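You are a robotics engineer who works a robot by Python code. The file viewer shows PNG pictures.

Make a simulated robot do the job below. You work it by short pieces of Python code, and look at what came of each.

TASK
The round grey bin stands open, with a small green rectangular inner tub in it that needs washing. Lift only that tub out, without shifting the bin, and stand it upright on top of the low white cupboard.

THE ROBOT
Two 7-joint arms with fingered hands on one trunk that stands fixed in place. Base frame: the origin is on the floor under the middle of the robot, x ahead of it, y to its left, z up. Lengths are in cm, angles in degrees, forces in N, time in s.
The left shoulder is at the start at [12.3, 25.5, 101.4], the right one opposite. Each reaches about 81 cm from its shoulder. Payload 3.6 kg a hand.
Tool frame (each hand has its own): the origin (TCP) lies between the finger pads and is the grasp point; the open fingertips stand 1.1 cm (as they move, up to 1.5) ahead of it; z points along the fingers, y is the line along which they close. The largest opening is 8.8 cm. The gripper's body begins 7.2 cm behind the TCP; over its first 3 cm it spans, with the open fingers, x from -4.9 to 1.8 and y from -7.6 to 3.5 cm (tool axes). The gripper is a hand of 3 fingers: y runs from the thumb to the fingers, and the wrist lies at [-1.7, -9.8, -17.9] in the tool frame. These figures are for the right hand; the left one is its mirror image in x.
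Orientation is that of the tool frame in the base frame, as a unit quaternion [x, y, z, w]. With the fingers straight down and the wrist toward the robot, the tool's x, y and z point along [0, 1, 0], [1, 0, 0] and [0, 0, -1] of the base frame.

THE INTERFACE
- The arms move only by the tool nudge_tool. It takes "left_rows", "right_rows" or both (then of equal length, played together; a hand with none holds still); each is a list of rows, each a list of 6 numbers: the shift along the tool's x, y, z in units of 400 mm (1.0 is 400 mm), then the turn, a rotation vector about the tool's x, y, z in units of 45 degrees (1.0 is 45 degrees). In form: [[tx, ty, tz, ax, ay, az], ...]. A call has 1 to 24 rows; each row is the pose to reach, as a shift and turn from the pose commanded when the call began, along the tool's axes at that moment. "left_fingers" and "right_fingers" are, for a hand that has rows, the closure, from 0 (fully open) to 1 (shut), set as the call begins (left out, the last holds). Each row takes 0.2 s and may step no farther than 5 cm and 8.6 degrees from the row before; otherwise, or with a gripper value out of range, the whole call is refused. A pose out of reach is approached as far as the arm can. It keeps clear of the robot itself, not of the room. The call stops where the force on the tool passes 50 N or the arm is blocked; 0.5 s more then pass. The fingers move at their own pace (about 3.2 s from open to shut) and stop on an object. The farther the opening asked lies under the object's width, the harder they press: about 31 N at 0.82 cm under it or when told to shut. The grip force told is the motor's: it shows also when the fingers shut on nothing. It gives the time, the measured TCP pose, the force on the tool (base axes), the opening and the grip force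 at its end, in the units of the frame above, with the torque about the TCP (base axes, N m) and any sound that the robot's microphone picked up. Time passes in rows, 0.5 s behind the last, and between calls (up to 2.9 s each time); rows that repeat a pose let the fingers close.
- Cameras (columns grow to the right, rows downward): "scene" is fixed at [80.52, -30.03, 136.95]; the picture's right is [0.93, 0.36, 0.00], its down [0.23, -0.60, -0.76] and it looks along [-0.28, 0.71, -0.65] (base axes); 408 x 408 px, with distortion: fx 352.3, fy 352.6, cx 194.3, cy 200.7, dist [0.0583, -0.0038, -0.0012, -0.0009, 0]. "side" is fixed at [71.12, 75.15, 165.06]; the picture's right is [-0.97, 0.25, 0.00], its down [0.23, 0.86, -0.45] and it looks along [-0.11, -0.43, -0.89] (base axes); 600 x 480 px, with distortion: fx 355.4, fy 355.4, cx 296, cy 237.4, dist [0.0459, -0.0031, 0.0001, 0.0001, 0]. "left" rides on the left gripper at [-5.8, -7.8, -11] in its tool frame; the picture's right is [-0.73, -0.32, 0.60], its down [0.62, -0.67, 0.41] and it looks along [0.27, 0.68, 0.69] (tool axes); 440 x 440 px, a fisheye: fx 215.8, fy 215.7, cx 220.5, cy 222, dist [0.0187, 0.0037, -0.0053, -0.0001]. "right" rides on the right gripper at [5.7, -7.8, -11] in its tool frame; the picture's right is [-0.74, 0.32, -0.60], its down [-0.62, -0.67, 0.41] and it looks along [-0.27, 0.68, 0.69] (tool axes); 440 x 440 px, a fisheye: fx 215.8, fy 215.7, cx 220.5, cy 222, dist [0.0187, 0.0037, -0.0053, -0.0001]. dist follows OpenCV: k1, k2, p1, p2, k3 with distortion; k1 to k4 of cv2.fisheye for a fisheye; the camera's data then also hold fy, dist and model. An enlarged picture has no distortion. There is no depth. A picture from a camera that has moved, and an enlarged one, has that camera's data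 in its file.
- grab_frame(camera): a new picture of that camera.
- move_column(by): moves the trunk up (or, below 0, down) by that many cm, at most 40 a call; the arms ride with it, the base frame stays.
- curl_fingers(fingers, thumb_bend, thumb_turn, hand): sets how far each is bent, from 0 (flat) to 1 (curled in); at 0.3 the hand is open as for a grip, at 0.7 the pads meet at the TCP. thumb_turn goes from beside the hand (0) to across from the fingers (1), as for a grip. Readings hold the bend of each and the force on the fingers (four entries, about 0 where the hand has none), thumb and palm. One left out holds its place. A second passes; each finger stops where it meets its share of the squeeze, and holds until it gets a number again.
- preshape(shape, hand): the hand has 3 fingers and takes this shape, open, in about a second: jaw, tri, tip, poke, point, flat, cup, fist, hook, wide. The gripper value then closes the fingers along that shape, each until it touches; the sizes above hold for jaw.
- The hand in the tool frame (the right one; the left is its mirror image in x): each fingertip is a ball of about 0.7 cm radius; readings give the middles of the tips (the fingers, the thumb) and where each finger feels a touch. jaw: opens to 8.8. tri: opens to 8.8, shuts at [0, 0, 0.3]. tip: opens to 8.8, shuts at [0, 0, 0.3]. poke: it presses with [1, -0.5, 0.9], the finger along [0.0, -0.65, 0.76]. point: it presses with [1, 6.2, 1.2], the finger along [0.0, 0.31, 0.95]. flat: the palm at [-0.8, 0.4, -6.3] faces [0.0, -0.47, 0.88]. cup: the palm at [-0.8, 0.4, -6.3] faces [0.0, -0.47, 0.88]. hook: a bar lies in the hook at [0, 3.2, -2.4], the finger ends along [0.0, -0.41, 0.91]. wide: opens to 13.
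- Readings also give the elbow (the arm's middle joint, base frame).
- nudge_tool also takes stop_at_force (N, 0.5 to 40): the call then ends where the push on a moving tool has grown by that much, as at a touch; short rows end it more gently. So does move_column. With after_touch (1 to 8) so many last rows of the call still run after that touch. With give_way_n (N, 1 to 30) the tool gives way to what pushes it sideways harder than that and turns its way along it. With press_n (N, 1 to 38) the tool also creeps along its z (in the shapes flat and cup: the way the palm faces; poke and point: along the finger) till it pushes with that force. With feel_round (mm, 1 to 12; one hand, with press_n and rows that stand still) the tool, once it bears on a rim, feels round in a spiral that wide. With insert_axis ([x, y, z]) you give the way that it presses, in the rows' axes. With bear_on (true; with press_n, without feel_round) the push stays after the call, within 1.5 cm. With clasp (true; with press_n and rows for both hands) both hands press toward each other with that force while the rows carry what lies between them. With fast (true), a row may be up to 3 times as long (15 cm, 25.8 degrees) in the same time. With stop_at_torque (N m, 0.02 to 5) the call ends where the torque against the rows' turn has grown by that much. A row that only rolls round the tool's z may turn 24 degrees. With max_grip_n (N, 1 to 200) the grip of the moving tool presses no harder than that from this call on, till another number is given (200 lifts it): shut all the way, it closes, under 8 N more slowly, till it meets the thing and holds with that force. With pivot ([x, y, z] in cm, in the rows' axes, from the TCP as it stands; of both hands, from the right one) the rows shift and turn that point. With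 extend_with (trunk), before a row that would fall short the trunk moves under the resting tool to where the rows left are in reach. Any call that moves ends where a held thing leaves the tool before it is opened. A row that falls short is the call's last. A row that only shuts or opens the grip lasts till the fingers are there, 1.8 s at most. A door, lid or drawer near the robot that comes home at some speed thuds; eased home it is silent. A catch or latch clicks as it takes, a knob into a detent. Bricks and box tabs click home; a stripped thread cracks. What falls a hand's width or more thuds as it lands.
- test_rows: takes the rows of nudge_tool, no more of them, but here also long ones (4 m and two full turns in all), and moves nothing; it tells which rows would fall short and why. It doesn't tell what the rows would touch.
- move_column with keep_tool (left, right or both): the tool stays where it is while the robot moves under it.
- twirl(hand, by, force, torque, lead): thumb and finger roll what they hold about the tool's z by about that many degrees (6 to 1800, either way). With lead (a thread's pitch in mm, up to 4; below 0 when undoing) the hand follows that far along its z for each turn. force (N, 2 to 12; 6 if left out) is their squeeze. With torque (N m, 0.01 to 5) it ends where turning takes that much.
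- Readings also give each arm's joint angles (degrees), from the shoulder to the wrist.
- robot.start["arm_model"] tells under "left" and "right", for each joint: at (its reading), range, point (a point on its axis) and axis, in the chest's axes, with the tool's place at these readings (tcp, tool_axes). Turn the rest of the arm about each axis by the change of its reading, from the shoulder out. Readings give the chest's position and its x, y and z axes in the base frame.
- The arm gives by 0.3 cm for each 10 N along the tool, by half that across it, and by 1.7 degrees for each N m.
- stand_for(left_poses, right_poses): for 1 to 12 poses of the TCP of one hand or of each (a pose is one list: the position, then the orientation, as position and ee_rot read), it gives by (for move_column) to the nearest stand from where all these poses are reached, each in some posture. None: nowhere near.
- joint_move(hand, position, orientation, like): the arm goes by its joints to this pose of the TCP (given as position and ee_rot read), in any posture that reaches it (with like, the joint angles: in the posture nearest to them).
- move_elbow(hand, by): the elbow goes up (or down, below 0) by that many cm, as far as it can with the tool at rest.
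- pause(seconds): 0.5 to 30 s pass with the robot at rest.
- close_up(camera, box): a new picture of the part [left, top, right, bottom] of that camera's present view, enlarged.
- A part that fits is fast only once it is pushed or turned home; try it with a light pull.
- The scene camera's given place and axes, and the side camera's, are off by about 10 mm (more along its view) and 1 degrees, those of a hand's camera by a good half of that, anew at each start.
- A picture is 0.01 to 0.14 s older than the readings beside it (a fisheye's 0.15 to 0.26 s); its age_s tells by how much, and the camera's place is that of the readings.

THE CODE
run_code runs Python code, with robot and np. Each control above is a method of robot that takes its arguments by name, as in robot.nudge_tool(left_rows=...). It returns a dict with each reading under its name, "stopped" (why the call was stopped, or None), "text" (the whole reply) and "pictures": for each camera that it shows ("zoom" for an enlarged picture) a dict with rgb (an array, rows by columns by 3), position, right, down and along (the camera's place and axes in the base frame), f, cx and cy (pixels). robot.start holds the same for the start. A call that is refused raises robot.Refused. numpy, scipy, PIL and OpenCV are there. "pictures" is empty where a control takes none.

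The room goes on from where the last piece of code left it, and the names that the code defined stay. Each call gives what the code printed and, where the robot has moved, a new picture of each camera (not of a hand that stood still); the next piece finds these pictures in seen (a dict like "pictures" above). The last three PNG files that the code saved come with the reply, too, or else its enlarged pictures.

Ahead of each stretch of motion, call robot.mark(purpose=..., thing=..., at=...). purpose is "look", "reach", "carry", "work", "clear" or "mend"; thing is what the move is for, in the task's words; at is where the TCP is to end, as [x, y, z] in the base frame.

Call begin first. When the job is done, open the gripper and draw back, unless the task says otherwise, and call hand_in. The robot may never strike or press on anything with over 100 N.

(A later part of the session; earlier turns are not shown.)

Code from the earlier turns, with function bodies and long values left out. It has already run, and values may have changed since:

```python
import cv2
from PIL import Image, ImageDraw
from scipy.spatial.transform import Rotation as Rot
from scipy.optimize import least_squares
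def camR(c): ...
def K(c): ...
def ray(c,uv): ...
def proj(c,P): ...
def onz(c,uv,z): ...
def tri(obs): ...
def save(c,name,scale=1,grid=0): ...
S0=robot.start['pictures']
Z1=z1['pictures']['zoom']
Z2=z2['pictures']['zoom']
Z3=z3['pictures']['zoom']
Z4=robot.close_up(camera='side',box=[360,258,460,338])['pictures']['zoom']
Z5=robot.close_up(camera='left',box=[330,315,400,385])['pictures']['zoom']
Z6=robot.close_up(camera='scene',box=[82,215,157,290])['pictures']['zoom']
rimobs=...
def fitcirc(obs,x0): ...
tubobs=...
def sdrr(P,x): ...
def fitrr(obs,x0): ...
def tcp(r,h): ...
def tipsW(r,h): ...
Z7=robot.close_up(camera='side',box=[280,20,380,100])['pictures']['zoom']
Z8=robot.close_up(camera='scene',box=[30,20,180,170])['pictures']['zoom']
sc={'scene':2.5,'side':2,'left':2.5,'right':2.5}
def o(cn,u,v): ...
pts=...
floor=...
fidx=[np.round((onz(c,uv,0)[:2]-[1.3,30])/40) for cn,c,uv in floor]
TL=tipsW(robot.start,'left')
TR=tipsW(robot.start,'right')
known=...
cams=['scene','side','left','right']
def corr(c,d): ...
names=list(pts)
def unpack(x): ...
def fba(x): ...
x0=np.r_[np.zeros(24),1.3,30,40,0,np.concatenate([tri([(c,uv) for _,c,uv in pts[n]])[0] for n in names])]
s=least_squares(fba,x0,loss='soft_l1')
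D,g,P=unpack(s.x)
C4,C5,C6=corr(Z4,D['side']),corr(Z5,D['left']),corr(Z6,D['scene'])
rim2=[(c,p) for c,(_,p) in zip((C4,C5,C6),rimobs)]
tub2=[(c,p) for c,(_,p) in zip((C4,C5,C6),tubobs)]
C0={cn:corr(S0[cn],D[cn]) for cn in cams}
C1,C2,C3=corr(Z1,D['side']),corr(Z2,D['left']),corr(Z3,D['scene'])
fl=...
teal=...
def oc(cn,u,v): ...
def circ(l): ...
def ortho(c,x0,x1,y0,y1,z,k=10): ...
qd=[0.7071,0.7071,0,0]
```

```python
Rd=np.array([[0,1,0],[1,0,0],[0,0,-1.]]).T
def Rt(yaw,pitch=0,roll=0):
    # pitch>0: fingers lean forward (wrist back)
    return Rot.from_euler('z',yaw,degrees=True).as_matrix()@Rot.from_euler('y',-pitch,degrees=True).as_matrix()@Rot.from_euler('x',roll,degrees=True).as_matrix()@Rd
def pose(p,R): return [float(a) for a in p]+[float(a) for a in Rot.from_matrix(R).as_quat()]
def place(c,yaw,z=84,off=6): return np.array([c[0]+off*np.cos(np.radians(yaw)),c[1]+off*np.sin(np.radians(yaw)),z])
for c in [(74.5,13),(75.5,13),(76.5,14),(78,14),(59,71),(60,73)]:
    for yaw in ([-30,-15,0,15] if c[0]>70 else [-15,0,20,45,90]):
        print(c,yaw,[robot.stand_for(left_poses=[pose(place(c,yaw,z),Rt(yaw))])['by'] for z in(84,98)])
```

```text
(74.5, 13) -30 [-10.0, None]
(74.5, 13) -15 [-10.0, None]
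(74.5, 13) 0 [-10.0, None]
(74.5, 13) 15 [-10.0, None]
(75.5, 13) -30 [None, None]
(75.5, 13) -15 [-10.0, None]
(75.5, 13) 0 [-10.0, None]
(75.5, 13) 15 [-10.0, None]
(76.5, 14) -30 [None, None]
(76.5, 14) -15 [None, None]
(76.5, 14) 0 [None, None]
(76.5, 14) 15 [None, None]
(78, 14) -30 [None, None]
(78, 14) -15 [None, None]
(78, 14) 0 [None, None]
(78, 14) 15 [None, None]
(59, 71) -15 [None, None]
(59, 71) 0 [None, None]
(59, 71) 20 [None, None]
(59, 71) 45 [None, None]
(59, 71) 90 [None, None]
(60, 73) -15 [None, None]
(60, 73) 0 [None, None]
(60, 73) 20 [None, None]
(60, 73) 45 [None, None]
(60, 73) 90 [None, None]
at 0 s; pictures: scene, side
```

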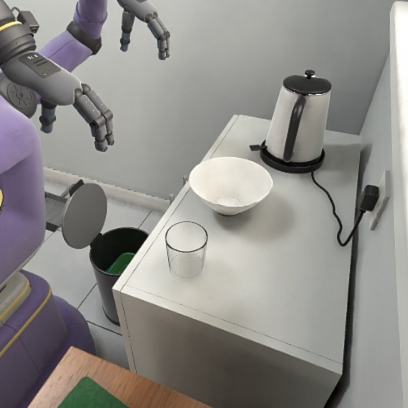

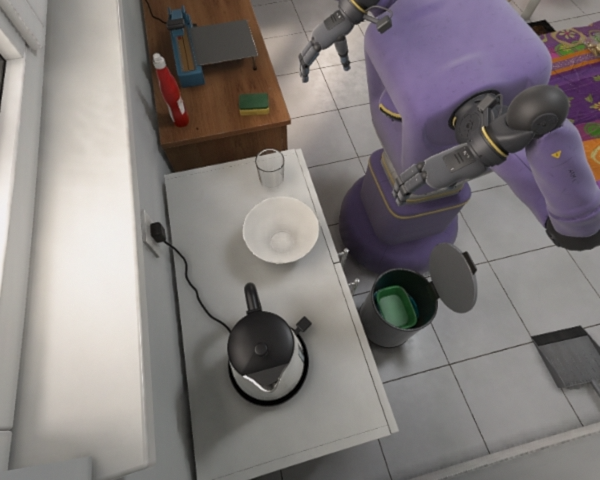

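```python
wr=np.array([1.7,-9.8,-17.9])
def tcp_from_wrist(w,R): return np.array(w)-R@wr
for z in (60,75,90,102,115):
    out=[]
    for x in (60,64,68,70,71,72,73,74,76,78):
        R=Rt(0,30)
        out.append((x,robot.stand_for(left_poses=[pose(tcp_from_wrist([x,25.5,z],R),R)])['by']))
    print(z,out)
print([(z,robot.stand_for(left_poses=[[28,44.75,z]+qd])['by']) for z in (32,30,28,26,24,22,20,18,16,14,12,10)])
def rows_to(p0,R0,poses):
    return [list((R0.T@(np.array(p)-p0))/40)+list(np.degrees(Rot.from_matrix(R0.T@R).as_rotvec())/45) for p,R in poses]
p0,R0=tcp(robot.start,'left')
for tgt,R in (([82,13,84],Rt(0)),([84,13,84],Rt(0)),([28,44.75,20],Rt(0)),(place((59,71),0),Rt(0))):
    print(robot.test_rows(left_rows=rows_to(p0,R0,[(tgt,R)]))['text'])
```

```text
60 [(60, -10.0), (64, -10.0), (68, None), (70, None), (71, None), (72, None), (73, None), (74, None), (76, None), (78, None)]
75 [(60, -10.0), (64, -10.0), (68, -10.0), (70, -10.0), (71, -10.0), (72, None), (73, None), (74, None), (76, None), (78, None)]
90 [(60, -10.0), (64, -10.0), (68, -10.0), (70, -10.0), (71, -10.0), (72, -10.0), (73, -10.0), (74, -10.0), (76, None), (78, None)]
102 [(60, 0.0), (64, -10.0), (68, -10.0), (70, -10.0), (71, -10.0), (72, -10.0), (73, -10.0), (74, None), (76, None), (78, None)]
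115 [(60, 0.0), (64, -10.0), (68, -10.0), (70, None), (71, None), (72, None), (73, None), (74, None), (76, None), (78, None)]
[(32, -10.0), (30, -10.0), (28, -10.0), (26, -10.0), (24, -10.0), (22, -10.0), (20, -10.0), (18, None), (16, None), (14, None), (12, None), (10, None)]
left hand would fall short: row 1 (row 1: joint 2 at its end (1 is at the shoulder); short by 14.1 cm and 0.0 degrees; the last pose is in reach with the trunk moved by -5.0 cm; with extend_with the robot looks for a place from which the rows are in reach)
left fingertips at the last pose, as now bent (base frame): [[87.1, 11.9, 83.9], [87.1, 13.9, 83.9], [76.9, 12.9, 84.1]]
left hand would fall short: row 1 (row 1: joint 1, 2 at its end (1 is at the shoulder); short by 15.8 cm and 0.0 degrees; the last pose is in reach with the trunk moved by -10.0 cm; with extend_with the robot looks for a place from which the rows are in reach)
left fingertips at the last pose, as now bent (base frame): [[89.1, 11.9, 83.9], [89.1, 13.9, 83.9], [78.9, 12.9, 84.1]]
left hand would fall short: row 1 (row 1: the arm is stretched; short by 6.9 cm and 0.0 degrees; the last pose is in reach with the trunk moved by -15.0 cm; with extend_with the robot looks for a place from which the rows are in reach)
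left fingertips at the last pose, as now bent (base frame): [[33.1, 43.7, 19.9], [33.1, 45.7, 19.9], [22.9, 44.7, 20.0]]
left hand would fall short: row 1 (row 1: joint 1 at its end (1 is at the shoulder); short by 4.2 cm and 0.0 degrees; no clear posture reaches the last pose from here; it does with the tool turned by [21.0, -21.0, 0.0] degrees about the base axes; with extend_with the robot looks for a place from which the rows are in reach)
left fingertips at the last pose, as now bent (base frame): [[70.0, 69.9, 84.0], [70.0, 71.9, 84.0], [59.8, 70.9, 84.1]]
at 0 s; pictures: scene, side
```

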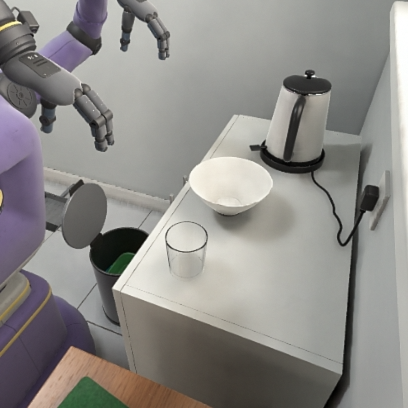

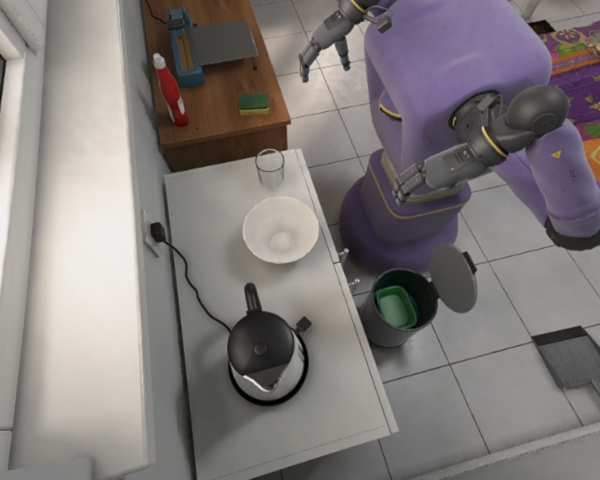

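```python
AM=robot.start['arm_model']
def fk(q,h='left'):
    m=AM[h];R=np.eye(3);t=np.zeros(3);P=[]
    for i in range(7):
        a=np.array(m['axis'][i]);a=a/np.linalg.norm(a);p=np.array(m['point'][i]);P.append(R@p+t)
        Ri=Rot.from_rotvec(a*np.radians(q[i]-m['at'][i])).as_matrix()
        t=t+R@(p-Ri@p);R=R@Ri
    return R@np.array(m['tcp'])+t,R@np.array(m['tool_axes']).T,np.array(P)
def chest(r): return np.array(r['chest position']),np.array(r['chest axes']).T
def fkw(q,ch,h='left'):
    p,R,P=fk(q,h);return ch[1]@p+ch[0],ch[1]@R,P@ch[1].T+ch[0]
ch0=chest(robot.start)
print(fkw(robot.start['left_joint angles'],ch0))
def ik(p,R,ch,q0,h='left',w=0.002):
    lo,hi=np.array(AM[h]['range']).T
    def f(q):
        a,B,_=fkw(q,ch,h);return np.r_[a-p,np.degrees(Rot.from_matrix(B@R.T).as_rotvec())*.5,w*(q-q0)]
    s=least_squares(f,np.clip(q0,lo+.1,hi-.1),bounds=(lo,hi));return s.x,np.linalg.norm(s.fun[:6])
for x in (85,86,87,88,89):
    print(x,robot.test_rows(left_rows=rows_to(p0,R0,[([x,13,84],Rt(0))]))['text'].split('\n')[0])
for c,yaw in (((59,71),0),((59.3,71.5),15),((59.5,72),30),((60,73),45)):
    print(c,robot.test_rows(left_rows=rows_to(p0,R0,[(place(c,yaw),Rt(yaw))]))['text'].split('\n')[0])
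for x in (78,80,82,84):
    print(x,96,robot.test_rows(left_rows=rows_to(p0,R0,[([x,13,96],Rt(0))]))['text'].split('\n')[0])
```

```text
(array([ 38.56,  43.78, 110.59]), array([[-0.,  1.,  0.],
       [ 1.,  0., -0.],
       [-0.,  0., -1.]]), array([[ 12.28,  18.63, 101.47],
       [ 12.28,  25.43, 101.46],
       [ 11.93,  34.74, 102.36],
       [ 12.79,  56.29, 106.85],
       [ 18.29,  54.57, 114.61],
       [ 28.72,  45.45, 128.45],
       [ 32.04,  45.45, 124.07]]))
85 left hand would fall short: row 1 (row 1: joint 2 at its end (1 is at the shoulder); short by 16.7 cm and 0.0 degrees; the last pose is in reach with the trunk moved by -10.0 cm; with extend_with the robot looks for a place from which the rows are in reach)
86 left hand would fall short: row 1 (row 1: joint 1, 2 at its end (1 is at the shoulder); short by 17.6 cm and 0.0 degrees; the last pose is in reach with the trunk moved by -15.0 cm; with extend_with the robot looks for a place from which the rows are in reach)
87 left hand would fall short: row 1 (row 1: joint 1, 2 at its end (1 is at the shoulder); short by 18.4 cm and 0.0 degrees; no clear posture reaches the last pose from here; with extend_with the robot looks for a place from which the rows are in reach)
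88 left hand would fall short: row 1 (row 1: joint 2 at its end (1 is at the shoulder); short by 19.4 cm and 0.0 degrees; no clear posture reaches the last pose from here; with extend_with the robot looks for a place from which the rows are in reach)
89 left hand would fall short: row 1 (row 1: joint 2 at its end (1 is at the shoulder); short by 20.3 cm and 0.0 degrees; no clear posture reaches the last pose from here; with extend_with the robot looks for a place from which the rows are in reach)
(59, 71) left hand would fall short: row 1 (row 1: joint 1 at its end (1 is at the shoulder); short by 4.2 cm and 0.0 degrees; no clear posture reaches the last pose from here; it does with the tool turned by [21.0, -21.0, 0.0] degrees about the base axes; with extend_with the robot looks for a place from which the rows are in reach)
(59.3, 71.5) left hand would fall short: row 1 (row 1: the arm is stretched; short by 3.8 cm and 1.0 degrees; no clear posture reaches the last pose from here; it does with the tool turned by [26.0, -15.0, 0.0] degrees about the base axes; with extend_with the robot looks for a place from which the rows are in reach)
(59.5, 72) left hand would fall short: row 1 (row 1: the arm is stretched; short by 3.4 cm and 2.0 degrees; the last pose is in reach with the trunk moved by -15.0 cm; with extend_with the robot looks for a place from which the rows are in reach)
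(60, 73) left hand would fall short: row 1 (row 1: the arm is stretched; short by 3.9 cm and 4.0 degrees; no clear posture reaches the last pose from here; with extend_with the robot looks for a place from which the rows are in reach)
78 96 left hand would fall short: row 1 (row 1: joint 2 at its end (1 is at the shoulder); short by 11.4 cm and 0.0 degrees; another posture of the arm reaches the last pose; with extend_with the robot looks for a place from which the rows are in reach)
80 96 left hand would fall short: row 1 (row 1: joint 2 at its end (1 is at the shoulder); short by 13.1 cm and 0.0 degrees; another posture of the arm reaches the last pose; with extend_with the robot looks for a place from which the rows are in reach)
82 96 left hand would fall short: row 1 (row 1: joint 2 at its end (1 is at the shoulder); short by 14.8 cm and 0.0 degrees; no clear posture reaches the last pose from here; it does with the tool turned by [0.0, -30.0, 0.0] degrees about the base axes; with extend_with the robot looks for a place from which the rows are in reach)
84 96 left hand would fall short: row 1 (row 1: joint 2 at its end (1 is at the shoulder); short by 16.5 cm and 0.0 degrees; no clear posture reaches the last pose from here; it does with the tool turned by [0.0, -30.0, 0.0] degrees about the base axes; with extend_with the robot looks for a place from which the rows are in reach)
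at 0 s; pictures: scene, side
```

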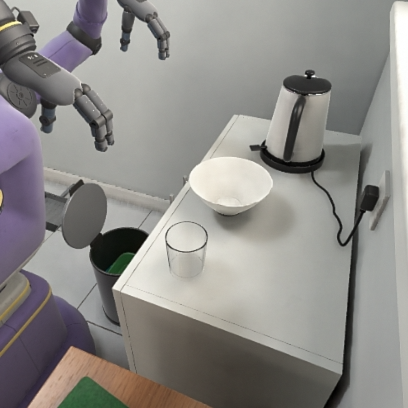

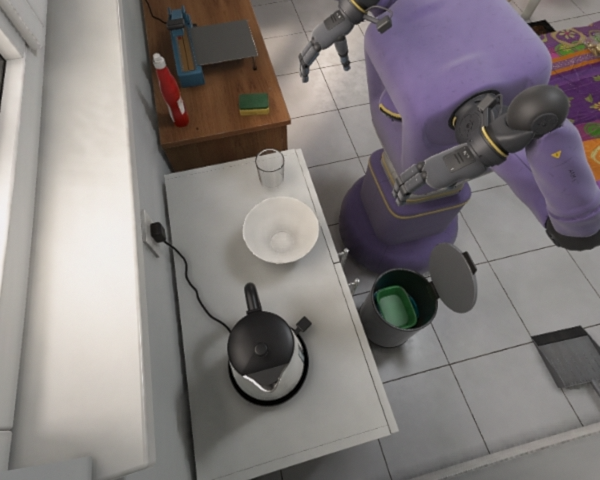

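```python
def mkch(pos,pitch): return np.array(pos),Rot.from_euler('y',pitch,degrees=True).as_matrix()
chE=mkch([16.8,.13,90.2],26)
rng=np.random.default_rng(0)
def sols(p,R,ch,h='left',n=60):
    lo,hi=np.array(AM[h]['range']).T;out=[]
    for i in range(n):
        q,e=ik(np.array(p),R,ch,rng.uniform(lo,hi),h,w=0.001)
        if e<.1 and all(np.abs(q-a).max()>14 for a in out): out.append(q)
    return sorted(out,key=lambda q:q[2])
for p,R,ch in (([28,44.75,55],Rt(0,-5),ch0),([28,44.75,43],Rt(0,-5),chE),([28,44.75,20.5],Rt(0,-5),chE),([45,40,100],Rt(0,-5),chE),([82,13,84],Rt(0,-5),chE)):
    print(p)
    for q in sols(p,R,ch):
        P=fkw(q,ch)[2];print('  ',q.round(0),'elbow',P[3].round(0))
```

```text
[28, 44.75, 55]
   [  90.   94. -147.  119.  -31.  -29.  114.] elbow [11. 57. 99.]
   [  71.   93. -129.  119.  148.   30.  -63.] elbow [ 12.  57. 100.]
   [  65.   93. -123.  119.  -33.  -30.  117.] elbow [ 12.  57. 100.]
   [  45.   92. -104.  119.  -34.  -31.  119.] elbow [ 12.  57. 100.]
   [ 24.  92. -84. 119. -34. -31. 120.] elbow [ 13.  57. 100.]
   [  7.  92. -67. 119. 145.  32. -58.] elbow [ 13.  57. 100.]
   [  3.  92. -63. 119. -35. -32. 122.] elbow [ 13.  57. 100.]
   [-55.  64.  14. 119.   7. -24.  58.] elbow [ 1. 54. 94.]
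   [-66.  79.  15. 119. -20. -26.  97.] elbow [ 7. 56. 98.]
   [-45.  45.  19. 119.  35. -32.  15.] elbow [-5. 48. 89.]
   [ -43.   41.   21.  119. -142.   35. -172.] elbow [-6. 47. 87.]
   [ -33.   22.   30.  119. -135.   50.  163.] elbow [-7. 39. 81.]
   [-21.   6.  40. 119.  44. -65. -35.] elbow [-4. 30. 75.]
   [  8. -16.  68. 119.  31. -89. -66.] elbow [ 9. 20. 71.]
   [  32.  -20.   91.  119. -164.   99.   91.] elbow [21. 18. 72.]
   [170.  87. 129. 119. -36. -32. 123.] elbow [ 14.  57. 100.]
   [170.  87. 130. 119. 144.  32. -57.] elbow [ 14.  57. 100.]
   [ 72.  -4. 130. 119. 164.  99.  46.] elbow [37. 25. 83.]
   [  79.    2.  137.  119.  -23.  -95. -145.] elbow [39. 29. 86.]
   [151.  86. 147. 119. 143.  33. -54.] elbow [ 14.  57. 100.]
   [  90.   16.  147.  119.  -33.  -87. -161.] elbow [40. 36. 91.]
   [ 90.  16. 147. 119. 147.  87.  19.] elbow [40. 36. 91.]
   [151.  86. 147. 119. -37. -33. 126.] elbow [ 14.  57. 100.]
[28, 44.75, 43]
   [  88.   97. -145.  120.  -48.  -34.  127.] elbow [15. 57. 88.]
   [  63.   94. -123.  120.  -50.  -36.  131.] elbow [17. 57. 89.]
   [  50.   94. -110.  120.  130.   37.  -48.] elbow [18. 57. 89.]
   [ 24.  94. -85. 120. 129.  39. -46.] elbow [18. 57. 89.]
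   [ 21.  94. -82. 120. -51. -39. 134.] elbow [19. 57. 89.]
   [  5.  94. -67. 120. -51. -40. 136.] elbow [19. 57. 89.]
   [ -2.  94. -60. 120. 129.  40. -44.] elbow [19. 57. 89.]
   [-34.  97. -32. 120. 128.  44. -40.] elbow [22. 57. 89.]
   [ -58.   61.   17.  120.  164.   19. -102.] elbow [ 4. 53. 85.]
   [ -49.   47.   20.  120. -157.   20. -151.] elbow [-1. 49. 82.]
   [-49.  46.  21. 120.  24. -20.  27.] elbow [-1. 49. 82.]
   [ -45.   39.   23.  120. -143.   25. -172.] elbow [-3. 46. 79.]
   [-43.  36.  24. 120.  41. -27.   1.] elbow [-4. 45. 78.]
   [-37.  25.  29. 120.  50. -36. -16.] elbow [-5. 40. 75.]
   [ -17.   -1.   46.  120. -129.   64.  135.] elbow [-2. 27. 65.]
   [ -3. -11.  60. 120.  46. -78. -58.] elbow [ 5. 22. 62.]
   [  -3.  -11.   60.  120. -134.   78.  122.] elbow [ 5. 22. 62.]
   [  47.  -17.  107.  120. -164.  106.   78.] elbow [28. 19. 61.]
   [  65.   -9.  124.  120.   -1. -109. -124.] elbow [37. 23. 64.]
   [170.  85. 127. 120. -52. -41. 137.] elbow [20. 57. 89.]
   [170.  85. 127. 120. 128.  41. -43.] elbow [20. 57. 89.]
   [ 78.   2. 136. 120. 164. 106.  37.] elbow [42. 29. 69.]
   [ 90.  18. 147. 120. 149.  98.  17.] elbow [44. 36. 75.]
   [148.  83. 147. 120. -52. -44. 140.] elbow [21. 57. 89.]
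   [148.  83. 147. 120. 128.  44. -40.] elbow [21. 57. 89.]
[28, 44.75, 20.5]
   [  48.   47. -131.   61.  -57.  -46.  172.] elbow [25. 47. 68.]
   [ 32.  52. -99.  61. -71. -34. 164.] elbow [20. 48. 68.]
   [ 32.  52. -99.  61. 109.  34. -16.] elbow [20. 48. 68.]
   [ 18.  51. -71.  61.  97.  25. -21.] elbow [16. 48. 68.]
   [   1.   41.  -32.   61. -120.   -9.  170.] elbow [10. 45. 66.]
   [ -0.  40. -29.  61.  52.   8.  -4.] elbow [10. 45. 66.]
   [  -1.   38.  -24.   61. -146.   -6. -170.] elbow [ 9. 44. 66.]
   [ -2.  38. -23.  61.  27.   6.  16.] elbow [ 9. 44. 66.]
   [  -2.   37.  -21.   61. -164.   -5. -154.] elbow [ 9. 43. 66.]
   [ -2.  36. -20.  61.   8.   5.  32.] elbow [ 8. 43. 66.]
   [ -2.  14.  22.  61. -99.  26. 100.] elbow [ 7. 34. 62.]
   [ 12.  -3.  60.  61.  54. -48. -95.] elbow [12. 26. 59.]
   [  27.   -7.   88.   61.   37.  -59. -109.] elbow [19. 25. 58.]
   [  49.    2.  135.   61.    5.  -69. -136.] elbow [29. 29. 60.]
[45, 40, 100]
   [ 154.   78.  -68.  113.  103. -115.   38.] elbow [25. 55. 96.]
   [ 154.   78.  -68.  113.  -77.  115. -142.] elbow [25. 55. 96.]
   [  55.  145.   -7.  113.  -38.   65. -172.] elbow [  8.  44. 113.]
   [ 56. 137.  -2. 113. 134. -70.  15.] elbow [  9.  47. 111.]
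   [  45.  110.   28.  113.  -66.   95. -149.] elbow [ 17.  54. 102.]
   [  24.  104.   55.  113.  109. -104.   35.] elbow [20. 55. 99.]
   [149. -23.  63. 113.  77. 115.  87.] elbow [ 42.  16. 107.]
   [ 149.  -23.   63.  113. -103. -115.  -93.] elbow [ 42.  16. 107.]
   [   5.  102.   77.  113.  106. -108.   36.] elbow [22. 55. 98.]
   [  -6.  101.   89.  113.  -75.  111. -143.] elbow [23. 55. 97.]
   [ -11.  101.   95.  113.  105. -112.   37.] elbow [23. 55. 97.]
   [ -26.  102.  112.  113.  103. -115.   38.] elbow [25. 55. 96.]
[82, 13, 84]
   [ 146.    0. -147.   42.  -42.   54. -153.] elbow [ 46.  24. 103.]
   [ 146.    1. -145.   42.  136.  -55.   27.] elbow [ 46.  24. 103.]
   [ 139.    7. -121.   42.  109.  -63.   33.] elbow [ 47.  27. 101.]
   [ 139.    7. -120.   42.  -72.   63. -147.] elbow [ 48.  27. 101.]
   [ 131.    9.  -96.   42.  -94.   72. -146.] elbow [48. 28. 98.]
   [ 124.    9.  -76.   42. -113.   79. -147.] elbow [49. 27. 95.]
   [122.   8. -71.  42.  62. -81.  32.] elbow [49. 27. 94.]
   [ 118.    6.  -58.   42. -130.   85. -151.] elbow [49. 26. 92.]
   [114.   3. -44.  42.  37. -89.  25.] elbow [50. 25. 91.]
   [109.  -8. -10.  42.   3. -94.  13.] elbow [49. 21. 89.]
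   [110. -18.  19.  42. -26. -91.   1.] elbow [48. 17. 89.]
   [112. -23.  35.  42. -41. -88.  -4.] elbow [48. 15. 90.]
   [ 146.  -23.  146.   42. -138.  -54.   -4.] elbow [ 45.  15. 102.]
at 0 s; pictures: none, as the robot has not moved
```

```python
from scipy.interpolate import CubicSpline, PchipInterpolator
def path(wps,n=None,step=4.0,ease=True):
    P=np.array([w[0] for w in wps],float);R0_=wps[0][1]
    V=np.array([Rot.from_matrix(R0_.T@w[1]).as_rotvec() for w in wps])
    d=np.maximum(np.linalg.norm(np.diff(P,axis=0),axis=1),np.degrees(np.linalg.norm(np.diff(V,axis=0),axis=1))*.6)
    s=np.r_[0,np.cumsum(d)];f=PchipInterpolator(s,np.c_[P,V])
    if n is None: n=int(np.ceil(s[-1]/step))+(2 if ease else 0)
    w=np.ones(n)
    if ease and n>=5: w[[0,-1]]=.35;w[[1,-2]]=.7
    t=np.cumsum(w)/w.sum()*s[-1];X=f(t)
    return [(x[:3],R0_@Rot.from_rotvec(x[3:]).as_matrix()) for x in X]
def T(p0,R0,ps,h='left'):
    return robot.test_rows(**{h+'_rows':rows_to(p0,R0,ps)})
for mid in ([[35,50,92],[31,50,72]],[[34,54,92],[30,53,72]],[[37,56,92],[34,55,72]],[[36,46,92],[33,46,72]]):
    ps=path([(p0,R0),(mid[0],Rt(0)),(mid[1],Rt(0,-3)),([28,44.75,55],Rt(0,-5))])
    r=T(p0,R0,ps+[([28,44.75,45],Rt(0,-5)),([28,44.75,32],Rt(0,-5))]);print(len(ps),r['text'])
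print(r.keys())
pr,Rr=tcp(robot.start,'right')
print(T(pr,Rr,path([(pr,Rr),([44,-20,108],Rr)],n=17),'right')['text'])
```

```text
17 every row is in reach
left fingertips at the last pose, as now bent (base frame): [[33.1, 43.7, 31.4], [33.1, 45.7, 31.4], [22.9, 44.7, 32.5]]
18 every row is in reach
left fingertips at the last pose, as now bent (base frame): [[33.1, 43.7, 31.4], [33.1, 45.7, 31.4], [22.9, 44.7, 32.5]]
18 every row is in reach
left fingertips at the last pose, as now bent (base frame): [[33.1, 43.7, 31.4], [33.1, 45.7, 31.4], [22.9, 44.7, 32.5]]
17 every row is in reach
left fingertips at the last pose, as now bent (base frame): [[33.1, 43.7, 31.4], [33.1, 45.7, 31.4], [22.9, 44.7, 32.5]]
dict_keys(['stopped', 'text', 'every row is in reach', 'left fingertips at the last pose, as now bent (base frame)', 'pictures'])
every row is in reach
right fingertips at the last pose, as now bent (base frame): [[49.0, -19.2, 107.8], [49.0, -21.2, 107.8], [38.8, -20.2, 108.0]]
at 0 s; pictures: scene, side
```

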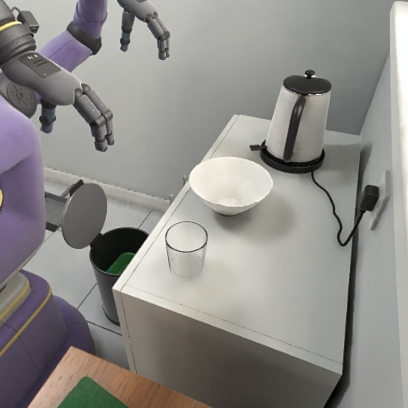

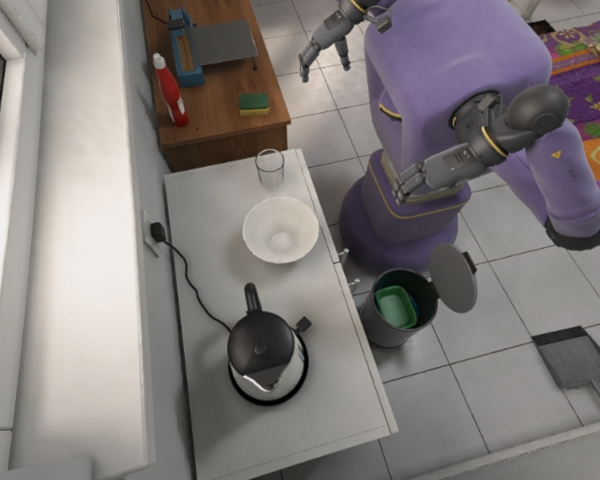

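```python
def brief(r,hs=('left',)):
    print('stopped:',r['stopped'],'t',r.get('time_s'))
    for h in hs:
        for k in('position','ee_rot','force','ft_torque','width','grasp_force','finger forces','fingertips','joint angles','elbow'): print(' ',h,k,r.get(h+'_'+k))
    print(' chest',r.get('chest position'),r.get('chest axes'),r.get('trunk travel left (down, up)'))
ps=path([(p0,R0),([35,50,92],Rt(0,-1)),([31,49,73],Rt(0,-3)),([27.8,44.75,57],Rt(0,-5))],n=18)
pR=path([(pr,Rr),([44,-18,109],Rr)],n=18)
robot.mark(purpose='reach',thing='green inner tub',at=[27.8,44.75,57])
r=robot.nudge_tool(left_rows=rows_to(p0,R0,ps),right_rows=rows_to(pr,Rr,pR),left_fingers=0.63)
print(r['text'])
```

```text
time_s: 4.8
left_position: [27.66, 44.82, 57.4]
left_ee_rot: [0.706, 0.707, -0.028, -0.032]
left_force: [-0.6, -0.5, -0.2]
left_ft_torque: [-0.05, -0.02, -0.01]
left_width: 3.32
left_grasp_force: 0.1
left_shape: jaw
left_bend: [0.55, 0.54, 1.0]
left_finger forces: [0.0, 0.1, 0.0, 0.0, 0.1, 0.0]
left_fingertips: [[-1.05, 2.46, 0.31], [0.95, 2.37, 0.36], [0.01, -2.39, 0.23]]
left_joint angles: [-28.7, 13.0, 37.7, 124.1, 46.3, -60.9, -24.7]
left_elbow: [-6.96, 34.29, 78.26]
right_position: [43.97, -18.14, 108.95]
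right_ee_rot: [0.707, 0.708, -0.001, 0.0]
right_force: [-0.8, -0.5, 1.1]
right_ft_torque: [-0.02, 0.02, -0.01]
right_width: 8.79
right_grasp_force: 0.0
right_shape: jaw
right_bend: [0.3, 0.3, 0.97]
right_finger forces: [0.0, 0.0, 0.1, 0.0, 0.1, 0.0]
right_fingertips: [[1.0, 5.11, 0.33], [-1.01, 5.14, 0.25], [0.0, -5.1, 0.08]]
right_joint angles: [142.4, 46.8, -74.3, 122.3, 98.3, -103.2, 76.4]
right_elbow: [30.64, -46.32, 115.8]
left joints allow a turn about the tool's z of: [210.0, -30.0]
right joints allow a turn about the tool's z of: [90.0, -170.0]
trunk travel left (down, up): [-16.0, 59.7]
chest position: [10.78, -0.03, 101.61]
chest axes: [[0.9622, -0.0001, -0.2723], [0.0, 1.0, -0.0002], [0.2723, 0.0002, 0.9622]]
at 5 s; pictures: scene, right, left, side
```

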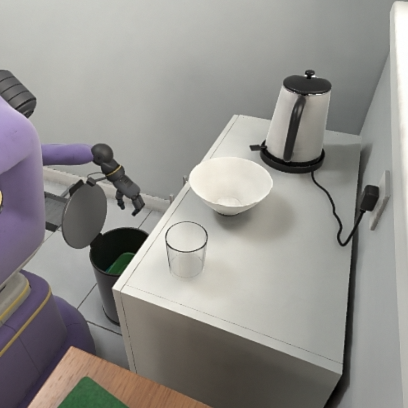

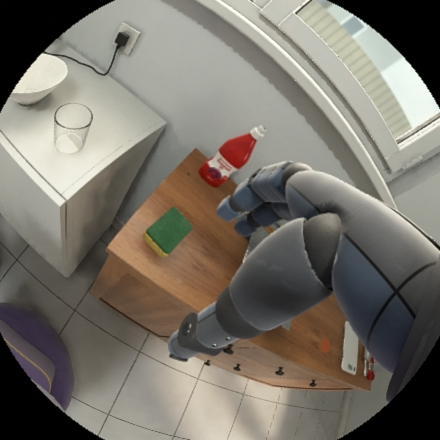

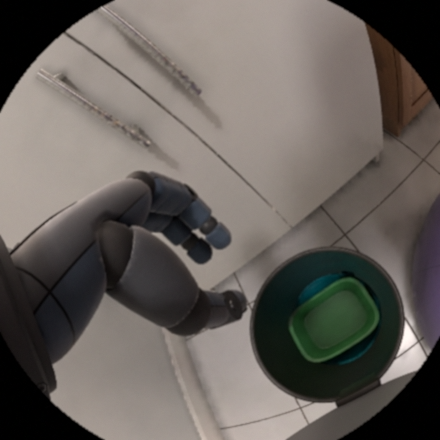

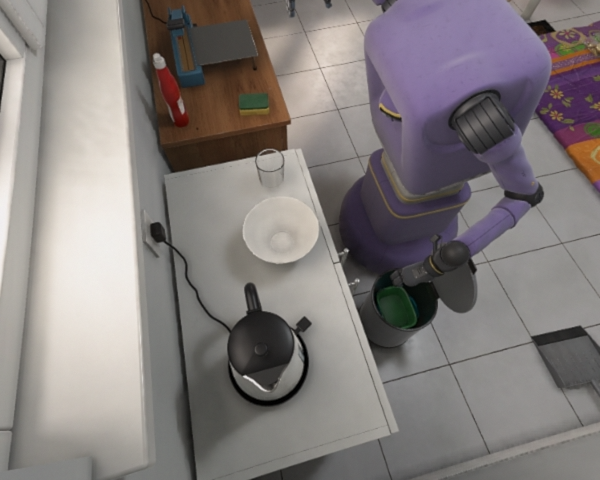

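```python
r1=r
L1=seen['left']
Z9=robot.close_up(camera='left',box=[270,255,400,385])['pictures']['zoom']
def rrpts(x,n=80):
    cx,cy,z,a,b,r_,th=x;t=np.linspace(0,2*np.pi,n,endpoint=False)+.01
    u=np.sign(np.cos(t))*(a-r_)+r_*np.cos(t);v=np.sign(np.sin(t))*(b-r_)+r_*np.sin(t)
    return np.c_[cx+u*np.cos(th)-v*np.sin(th),cy+u*np.sin(th)+v*np.cos(th),np.full(n,z)]
def overlay(c,curves,name,k=2):
    im=Image.fromarray(np.asarray(c['rgb']).astype('uint8'));im=im.resize((int(im.width*k),int(im.height*k)),Image.LANCZOS);d=ImageDraw.Draw(im)
    for P_ in curves:
        for u,v in np.atleast_2d(proj(c,P_)):
            u=(u+.5)*k;v=(v+.5)*k;d.ellipse([u-1,v-1,u+1,v+1],fill=(255,0,0))
    im.save(name)
tubR=[22.05,44.76,22.58,6.41,9.06,4.19,-.005];tubF=[21.92,44.7,17.46,4.76,7.08,3.13,-.005];binR=[22.05,44.76,35,12,12,12,0]
overlay(corr(Z9,D['left']),[rrpts(tubR),rrpts(tubF),rrpts(binR)],'a.png')
# lid face: circle fit
lidobs=[(C1,[(338,120),(350,62),(385,32),(430,45),(470,85),(510,185),(513,235),(495,295),(455,308),(410,285),(355,195)]),(C3,[(125,21),(155,40),(168,85),(155,140),(100,193),(65,178),(56,130),(75,65)])]
def flid(x):
    n=np.array([np.cos(x[4]),0,np.sin(x[4])]);r_=[]
    for c,p in lidobs:
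        d=ray(c,p);t=((x[:3]-c['position'])@n)/(d@n);P_=c['position']+d*t[:,None];r_+=list(np.linalg.norm(P_-x[:3],axis=1)-x[3])
    return r_
s=least_squares(flid,[9,45,49,12,0]);lid=s.x;print('lid',lid,np.abs(s.fun).mean())
def dlid(P_):
    P_=np.atleast_2d(P_);n=np.array([np.cos(lid[4]),0,np.sin(lid[4])]);d=P_-lid[:3];h=d@n;rad=np.linalg.norm(d-h[:,None]*n,axis=1)
    return np.hypot(np.maximum(np.abs(h+1)-1,0),np.maximum(rad-lid[3]-.7,0)).min()
def armlid(q,ch):
    p,R,P_=fkw(q,ch);t=np.linspace(0,1,20)[:,None]
    return dlid(np.r_[P_[3]*(1-t)+P_[5]*t,P_[1]*(1-t)+P_[3]*t,P_[5]*(1-t)+(p-7*R[:,2])*t])
q1=np.array(r1['left_joint angles']);ch1=chest(r1)
for z in (52,):
  for q in sols([27.8,44.75,z],Rt(0,-5),ch1,n=120):
    P_=fkw(q,ch1)[2]
    if q[5]<0 and P_[3][1]>50:
        tr=[fkw(q1+(q-q1)*t,ch1) for t in np.linspace(0,1,11)]
        print(q.round(0),P_[3].round(0),'mid tcp',tr[5][0].round(0),'lid',round(min(armlid(q1+(q-q1)*t,ch1) for t in np.linspace(0,1,11)),1))
```

```text
lid [ 9.16 44.79 47.94 12.27  0.06] 0.17740833450828594
[  83.   86. -147.  113.  -40.  -34.  129.] [15. 56. 98.] mid tcp [46. 18. 58.] lid 14.3
[  69.   87. -132.  113.  -39.  -33.  127.] [14. 56. 97.] mid tcp [46. 21. 57.] lid 14.7
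[  49.   87. -111.  113.  -38.  -32.  125.] [14. 56. 97.] mid tcp [45. 25. 56.] lid 14.9
[ 33.  88. -95. 113. -38. -32. 124.] [13. 56. 97.] mid tcp [43. 28. 55.] lid 14.9
[ 18.  87. -79. 113. -37. -31. 123.] [13. 56. 97.] mid tcp [41. 32. 55.] lid 14.9
[  2.  87. -62. 113. -37. -31. 121.] [13. 56. 97.] mid tcp [39. 36. 54.] lid 14.9
[-14.  87. -46. 113. -36. -30. 120.] [12. 56. 97.] mid tcp [37. 40. 54.] lid 14.9
[-46.  64.   4. 113.   2. -22.  62.] [ 2. 53. 92.] mid tcp [30. 48. 55.] lid 14.9
[-45.  56.   9. 113.  18. -23.  39.] [-1. 51. 90.] mid tcp [30. 47. 55.] lid 14.9
[170.  93. 130. 113. -36. -30. 120.] [12. 56. 97.] mid tcp [ -1.  75. 122.] lid 0.0
at 5 s; pictures: a.png
```

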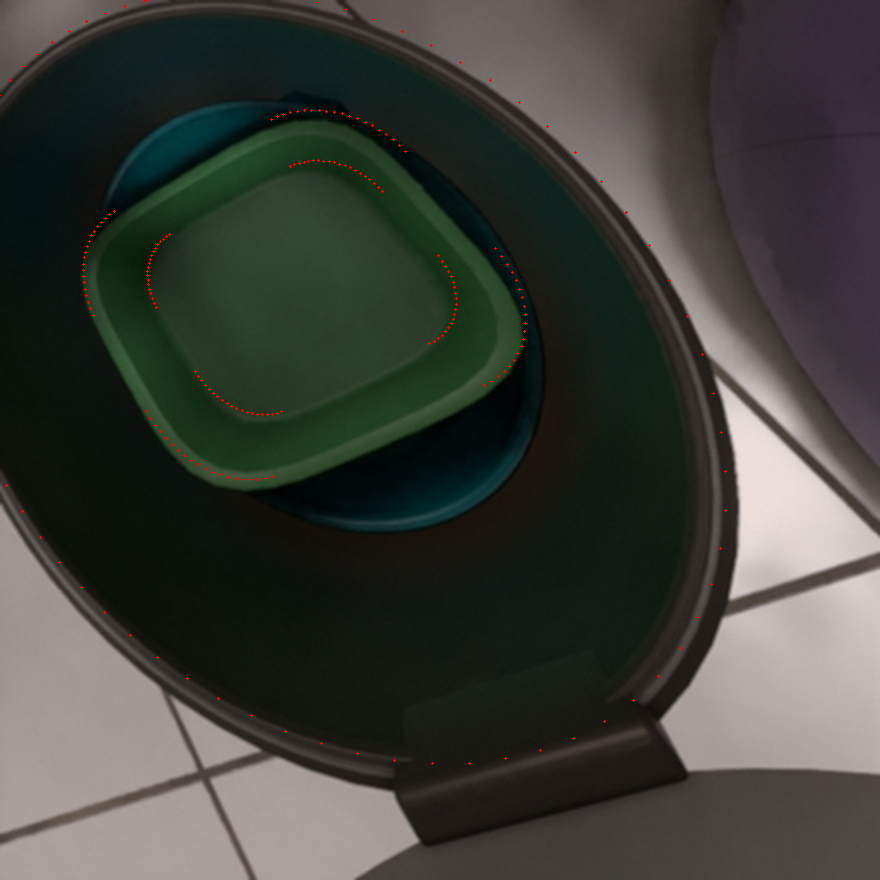

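```python
def follow(q,ps,ch,show=0,sub=1):
    q=np.array(q,float);out=[]
    for i,(p,R) in enumerate(ps):
        q,e=ik(np.array(p),R,ch,q,w=0.01);out.append(q)
        if show and (i%show==0 or i==len(ps)-1): print('   ',np.round(p,0),q.round(0),'el',fkw(q,ch)[2][3].round(0),'err',round(e,2),'lid',round(armlid(q,ch),1))
    return out
follow(robot.start['left_joint angles'],ps,ch0,3)
for z in (52,48):
  for like in ([-46,70,0,113,-10,-23,80],[-35,80,-20,113,-28,-27,108],[-14,87,-46,113,-36,-30,120]):
    q,e=ik(np.array([27.5,44.75,z]),Rt(0,-5),ch1,np.array(like,float))
    tr=np.array([fkw(q1+(q-q1)*t,ch1)[0] for t in np.linspace(0,1,11)])
    print(z,q.round(0),fkw(q,ch1)[2][3].round(0),'mid',tr[5].round(0))
    for t in np.linspace(0,1,7)[1:]:
        ch=mkch(ch1[0]*(1-t)+chE[0]*t,15.8+10*t);q,e=ik(np.array([27.5,44.75,z-12*t]),Rt(0,-5),ch,q,w=.01)
    follow(q,[([27.5,44.75,zz],Rt(0,-5)) for zz in np.linspace(z-12,20.5,7)],chE,3)
```

```text
[ 39.  45. 109.] [  37.   92.   35.  116.  100. -106.   28.] el [ 14.  57. 105.] err 0.0 lid 42.6
    [ 37.  48. 100.] [  15.   71.   59.  124.   88. -115.   19.] el [14. 56. 93.] err 0.01 lid 34.3
    [35. 50. 91.] [   4.   51.   65.  131.   77. -114.    5.] el [10. 51. 84.] err 0.0 lid 23.8
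    [33. 50. 80.] [  -5.   33.   63.  135.   65. -105.   -9.] el [ 5. 44. 78.] err 0.0 lid 17.0
    [30. 49. 70.] [-13.  17.  57. 133.  54. -92. -23.] el [-0. 37. 75.] err 0.0 lid 16.7
    [28. 46. 60.] [-17.   5.  48. 126.  46. -77. -34.] el [-3. 30. 74.] err 0.0 lid 16.3
    [28. 45. 57.] [-17.   2.  45. 122.  43. -72. -38.] el [-3. 28. 74.] err 0.0 lid 14.9
52 [-48.  69.   1. 114. -11. -22.  80.] [ 4. 54. 94.] mid [30. 48. 55.]
    [28. 45. 40.] [-48.  59.   8. 115. -20. -17.  78.] el [ 4. 52. 83.] err 0.0 lid 8.2
    [28. 45. 30.] [-23.  49. -11.  92. -24.  -9.  73.] el [ 4. 49. 74.] err 0.01 lid 3.4
    [28. 45. 20.] [ -4.  33. -13.  61. -30.   6.  65.] el [ 7. 42. 65.] err 0.01 lid 1.0
52 [-39.  83. -18. 114. -33. -28. 113.] [10. 56. 96.] mid [33. 47. 55.]
    [28. 45. 40.] [-47.  82.  -9. 115. -50. -33. 127.] el [14. 56. 85.] err 0.0 lid 10.5
    [28. 45. 30.] [-18.  59. -25.  92. -52. -16. 112.] el [ 8. 51. 75.] err 0.01 lid 5.7
    [28. 45. 20.] [ -5.  28.  -3.  61. -65.  10.  91.] el [ 7. 40. 64.] err 0.04 lid 0.2
52 [-14.  87. -46. 114. -37. -30. 121.] [12. 56. 97.] mid [37. 40. 54.]
    [28. 45. 40.] [-16.  88. -46. 115. -52. -38. 134.] el [18. 57. 86.] err 0.0 lid 10.8
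    [28. 45. 30.] [ -6.  66. -46.  92. -59. -25. 129.] el [12. 53. 76.] err 0.01 lid 7.9
    [28. 45. 20.] [  9.  48. -55.  61. -92. -19. 158.] el [13. 47. 68.] err 0.05 lid 6.4
48 [-34.  64. -11. 105. -11. -19.  75.] [ 3. 53. 90.] mid [32. 46. 53.]
    [28. 45. 36.] [-36.  55.  -1. 106. -20. -15.  75.] el [ 4. 51. 79.] err 0.0 lid 6.1
    [28. 45. 28.] [-19.  46. -12.  87. -23.  -7.  71.] el [ 5. 47. 72.] err 0.0 lid 2.6
    [28. 45. 20.] [ -4.  33. -13.  61. -29.   6.  64.] el [ 7. 42. 65.] err 0.01 lid 1.1
48 [-26.  73. -26. 105. -29. -22. 101.] [ 7. 55. 92.] mid [34. 44. 52.]
    [28. 45. 36.] [-34.  66. -13. 106. -43. -21. 108.] el [ 8. 54. 80.] err 0.0 lid 7.9
    [28. 45. 28.] [-17.  51. -20.  87. -50. -10. 103.] el [ 7. 49. 73.] err 0.01 lid 3.9
    [28. 45. 20.] [ -5.  29.  -6.  61. -59.   9.  87.] el [ 7. 40. 65.] err 0.02 lid 0.4
48 [-11.  78. -47. 105. -37. -26. 115.] [10. 55. 93.] mid [37. 40. 52.]
    [28. 45. 36.] [-14.  78. -42. 106. -53. -31. 128.] el [14. 56. 82.] err 0.0 lid 9.8
    [28. 45. 28.] [ -6.  61. -43.  87. -62. -21. 129.] el [11. 52. 74.] err 0.01 lid 6.9
    [28. 45. 20.] [  8.  48. -52.  61. -94. -18. 159.] el [13. 47. 67.] err 0.04 lid 6.0
at 5 s; pictures: none, as the robot has not moved
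```

```python
pT=np.array([27.5,44.75,53]);RT=Rt(0,-5)
q,e=ik(pT,RT,ch1,np.array([-10,88,-50,115,-36,-30,120.]))
tr=[fkw(q1+(q-q1)*t,ch1) for t in np.linspace(0,1,21)]
mx=max((a+B@[0,5,-3])[0] for a,B,_ in tr);print(q.round(0),'max finger x',mx,'min z',min(a[2] for a,_,_ in tr),'min y',min(a[1] for a,_,_ in tr))
assert mx<44
robot.mark(purpose='reach',thing='green inner tub',at=list(pT))
r=robot.joint_move(hand='left',position=list(pT),orientation=pose(pT,RT)[3:],like=[float(a) for a in q]);brief(r)
if r['stopped'] is None and r['left_elbow'][0]>8 and r['left_elbow'][2]>92:
    robot.mark(purpose='reach',thing='green inner tub',at=[27.5,44.75,41])
    r=robot.move_column(by=-12);brief(r,('left','right'))
```

```text
[-10.  89. -50. 115. -37. -31. 122.] max finger x 42.60243056778366 min z 52.57037382742938 min y 38.60809756648235
stopped: None t 8.7
  left position [27.52, 44.67, 52.94]
  left ee_rot [0.707, 0.706, -0.032, -0.031]
  left force [0.4, -1.0, -0.4]
  left ft_torque [-0.01, -0.02, -0.03]
  left width 3.32
  left grasp_force 0.0
  left finger forces [0.0, 0.0, 0.1, 0.1, 0.0, 0.0]
  left fingertips [[-1.05, 2.46, 0.31], [0.95, 2.37, 0.36], [0.01, -2.39, 0.23]]
  left joint angles [-11.8, 89.1, -49.3, 115.7, -37.6, -31.7, 122.5]
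  left elbow [12.79, 56.73, 98.34]
 chest [10.69, 0.1, 101.83] [[0.9625, -0.0002, -0.2711], [0.0, 1.0, -0.0007], [0.2711, 0.0006, 0.9625]] [-16.0, 59.7]
stopped: None t 10.7
  left position [27.55, 44.79, 41.07]
  left ee_rot [0.707, 0.706, -0.033, -0.031]
  left force [0.3, 0.2, 0.4]
  left ft_torque [0.01, 0.0, -0.01]
  left width 3.32
  left grasp_force 0.1
  left finger forces [0.0, 0.0, 0.0, 0.0, 0.0, 0.1]
  left fingertips [[-1.05, 2.46, 0.31], [0.95, 2.37, 0.36], [0.01, -2.39, 0.23]]
  left joint angles [-15.6, 91.8, -48.3, 117.9, -52.3, -40.1, 136.1]
  left elbow [18.71, 56.92, 86.8]
  right position [43.79, -18.23, 97.19]
  right ee_rot [0.706, 0.708, -0.001, 0.002]
  right force [0.2, 0.1, -0.7]
  right ft_torque [0.03, -0.01, -0.03]
  right width 8.79
  right grasp_force 0.1
  right finger forces [0.1, 0.1, 0.0, 0.0, 0.1, 0.1]
  right fingertips [[1.0, 5.11, 0.33], [-1.01, 5.14, 0.25], [0.0, -5.1, 0.08]]
  right joint angles [144.3, 44.0, -56.0, 129.5, 104.6, -115.5, 86.9]
  right elbow [38.25, -45.32, 102.54]
 chest [16.49, 0.08, 89.91] [[0.9063, -0.0003, -0.4225], [0.0, 1.0, -0.0007], [0.4225, 0.0006, 0.9063]] [-4.0, 71.7]
at 11 s; pictures: scene, right, left, side
```

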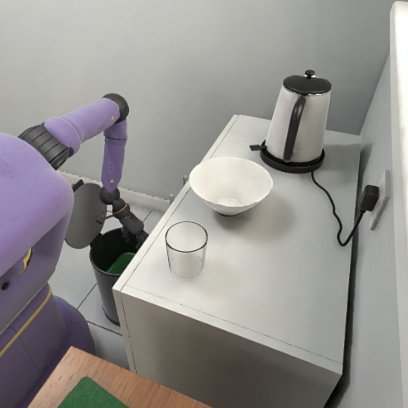

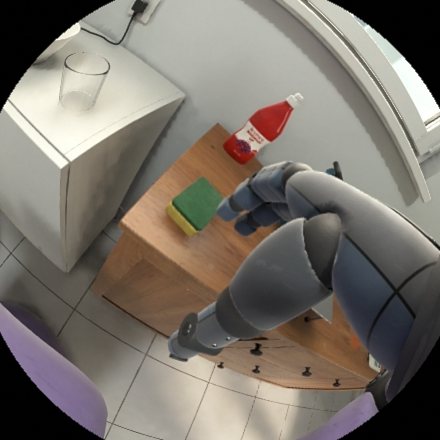

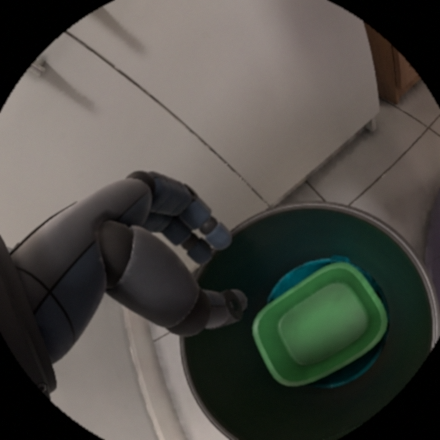

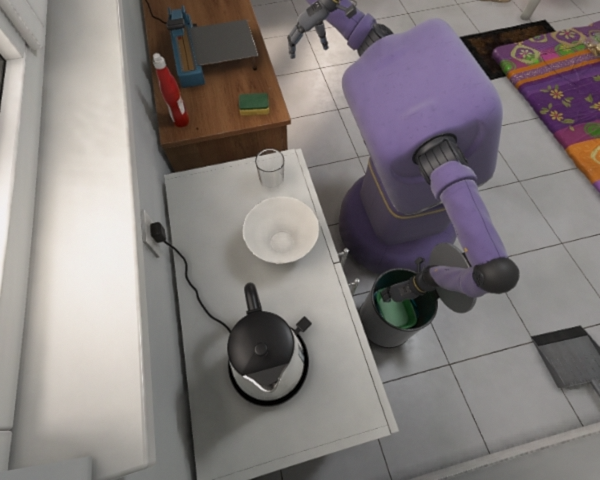

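```python
r2=r;L2=seen['left'];ch2=chest(r2);q2=np.array(r2['left_joint angles'])
def rrpts(x,n=12):
    cx,cy,z,a,b,r_,th=x;U=[]
    for k,(sx,sy) in enumerate(((1,1),(-1,1),(-1,-1),(1,-1))):
        t=np.linspace(0,np.pi/2,n)+k*np.pi/2;U+=list(np.c_[sx*(a-r_)+r_*np.cos(t),sy*(b-r_)+r_*np.sin(t)])
    for s_ in(1,-1):
        U+=[(s_*a,v) for v in np.linspace(-(b-r_),b-r_,n)]+[(u,s_*b) for u in np.linspace(-(a-r_),a-r_,n//2)]
    u,v=np.array(U).T
    return np.c_[cx+u*np.cos(th)-v*np.sin(th),cy+u*np.sin(th)+v*np.cos(th),np.full(len(u),z)]
def greencontour(c,k=4,thr=14):
    im=cv2.resize(np.asarray(c['rgb']).astype('float32'),None,fx=k,fy=k,interpolation=cv2.INTER_CUBIC)
    m=((im[...,1]-im[...,2]>thr)&(im[...,1]-im[...,0]>thr)&(im[...,1]>45)).astype('uint8')
    cs,_=cv2.findContours(m,cv2.RETR_EXTERNAL,cv2.CHAIN_APPROX_NONE);cc=max(cs,key=cv2.contourArea)[::12,0]
    return (cc+.5)/k-.5
obs=[(corr(c,D['left']),greencontour(c)) for c in (L1,L2)]
print('two hand views',fitrr(obs,tubR))
print('with fixed cams',fitrr(obs+[tub2[0]]*4+[tub2[2]]*6,tubR))
for c,p_ in obs+[(L2,obs[1][1])]:
    P_=onz(c,p_,22.6);print(P_.min(0),P_.max(0))
overlay(corr(L2,D['left']),[rrpts(tubR),rrpts(tubF),rrpts(binR),tipsW(r2,'left')],'a.png',2.5)
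Z10=robot.close_up(camera='side',box=[365,235,505,345])['pictures']['zoom']
overlay(corr(Z10,D['side']),[tipsW(r2,'left'),fkw(q2,ch2)[2]],'b.png',1.5)
Z11=robot.close_up(camera='scene',box=[55,160,175,290])['pictures']['zoom']
overlay(corr(Z11,D['scene']),[tipsW(r2,'left'),fkw(q2,ch2)[2]],'c.png',2)
p2,R2=tcp(r2,'left')
ps=path([(p2,R2),([27.5,44.75,20.3],RT)],n=8)
print(T(p2,R2,ps)['text']);_=follow(q2,ps,ch2,1)
```

```text
two hand views (array([21.58, 44.27, 26.27,  5.74,  8.06,  4.27,  0.06]), np.float64(3.6), np.float64(0.3))
with fixed cams (array([21.77, 44.82, 22.49,  6.34,  9.02,  4.54,  0.05]), np.float64(2.8), np.float64(0.31))
[15.09 36.21 22.6 ] [28.45 54.19 22.6 ]
[15.22 35.91 22.6 ] [28.42 53.88 22.6 ]
[14.72 35.69 22.6 ] [27.93 53.62 22.6 ]
every row is in reach
left fingertips at the last pose, as now bent (base frame): [[29.9, 43.8, 19.7], [29.9, 45.8, 19.7], [25.1, 44.8, 20.2]]
    [28. 45. 40.] [-14.  88. -47. 115. -52. -37. 134.] el [18. 57. 86.] err 0.0 lid 10.9
    [28. 45. 37.] [-12.  83. -47. 110. -52. -34. 131.] el [16. 56. 83.] err 0.0 lid 10.4
    [28. 45. 34.] [ -9.  75. -47. 102. -54. -30. 129.] el [14. 55. 80.] err 0.0 lid 9.4
    [28. 45. 31.] [ -6.  68. -48.  94. -57. -26. 129.] el [13. 54. 77.] err 0.01 lid 8.2
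    [28. 45. 27.] [ -3.  61. -47.  85. -64. -22. 132.] el [12. 52. 73.] err 0.01 lid 6.9
    [28. 45. 24.] [  1.  55. -48.  75. -75. -18. 141.] el [12. 50. 70.] err 0.03 lid 5.9
    [28. 45. 21.] [  6.  50. -52.  66. -86. -18. 152.] el [13. 48. 68.] err 0.03 lid 5.9
    [28. 45. 20.] [  8.  48. -55.  62. -92. -19. 158.] el [13. 47. 67.] err 0.02 lid 6.2
at 11 s; pictures: scene, side, a.png, b.png, c.png
```

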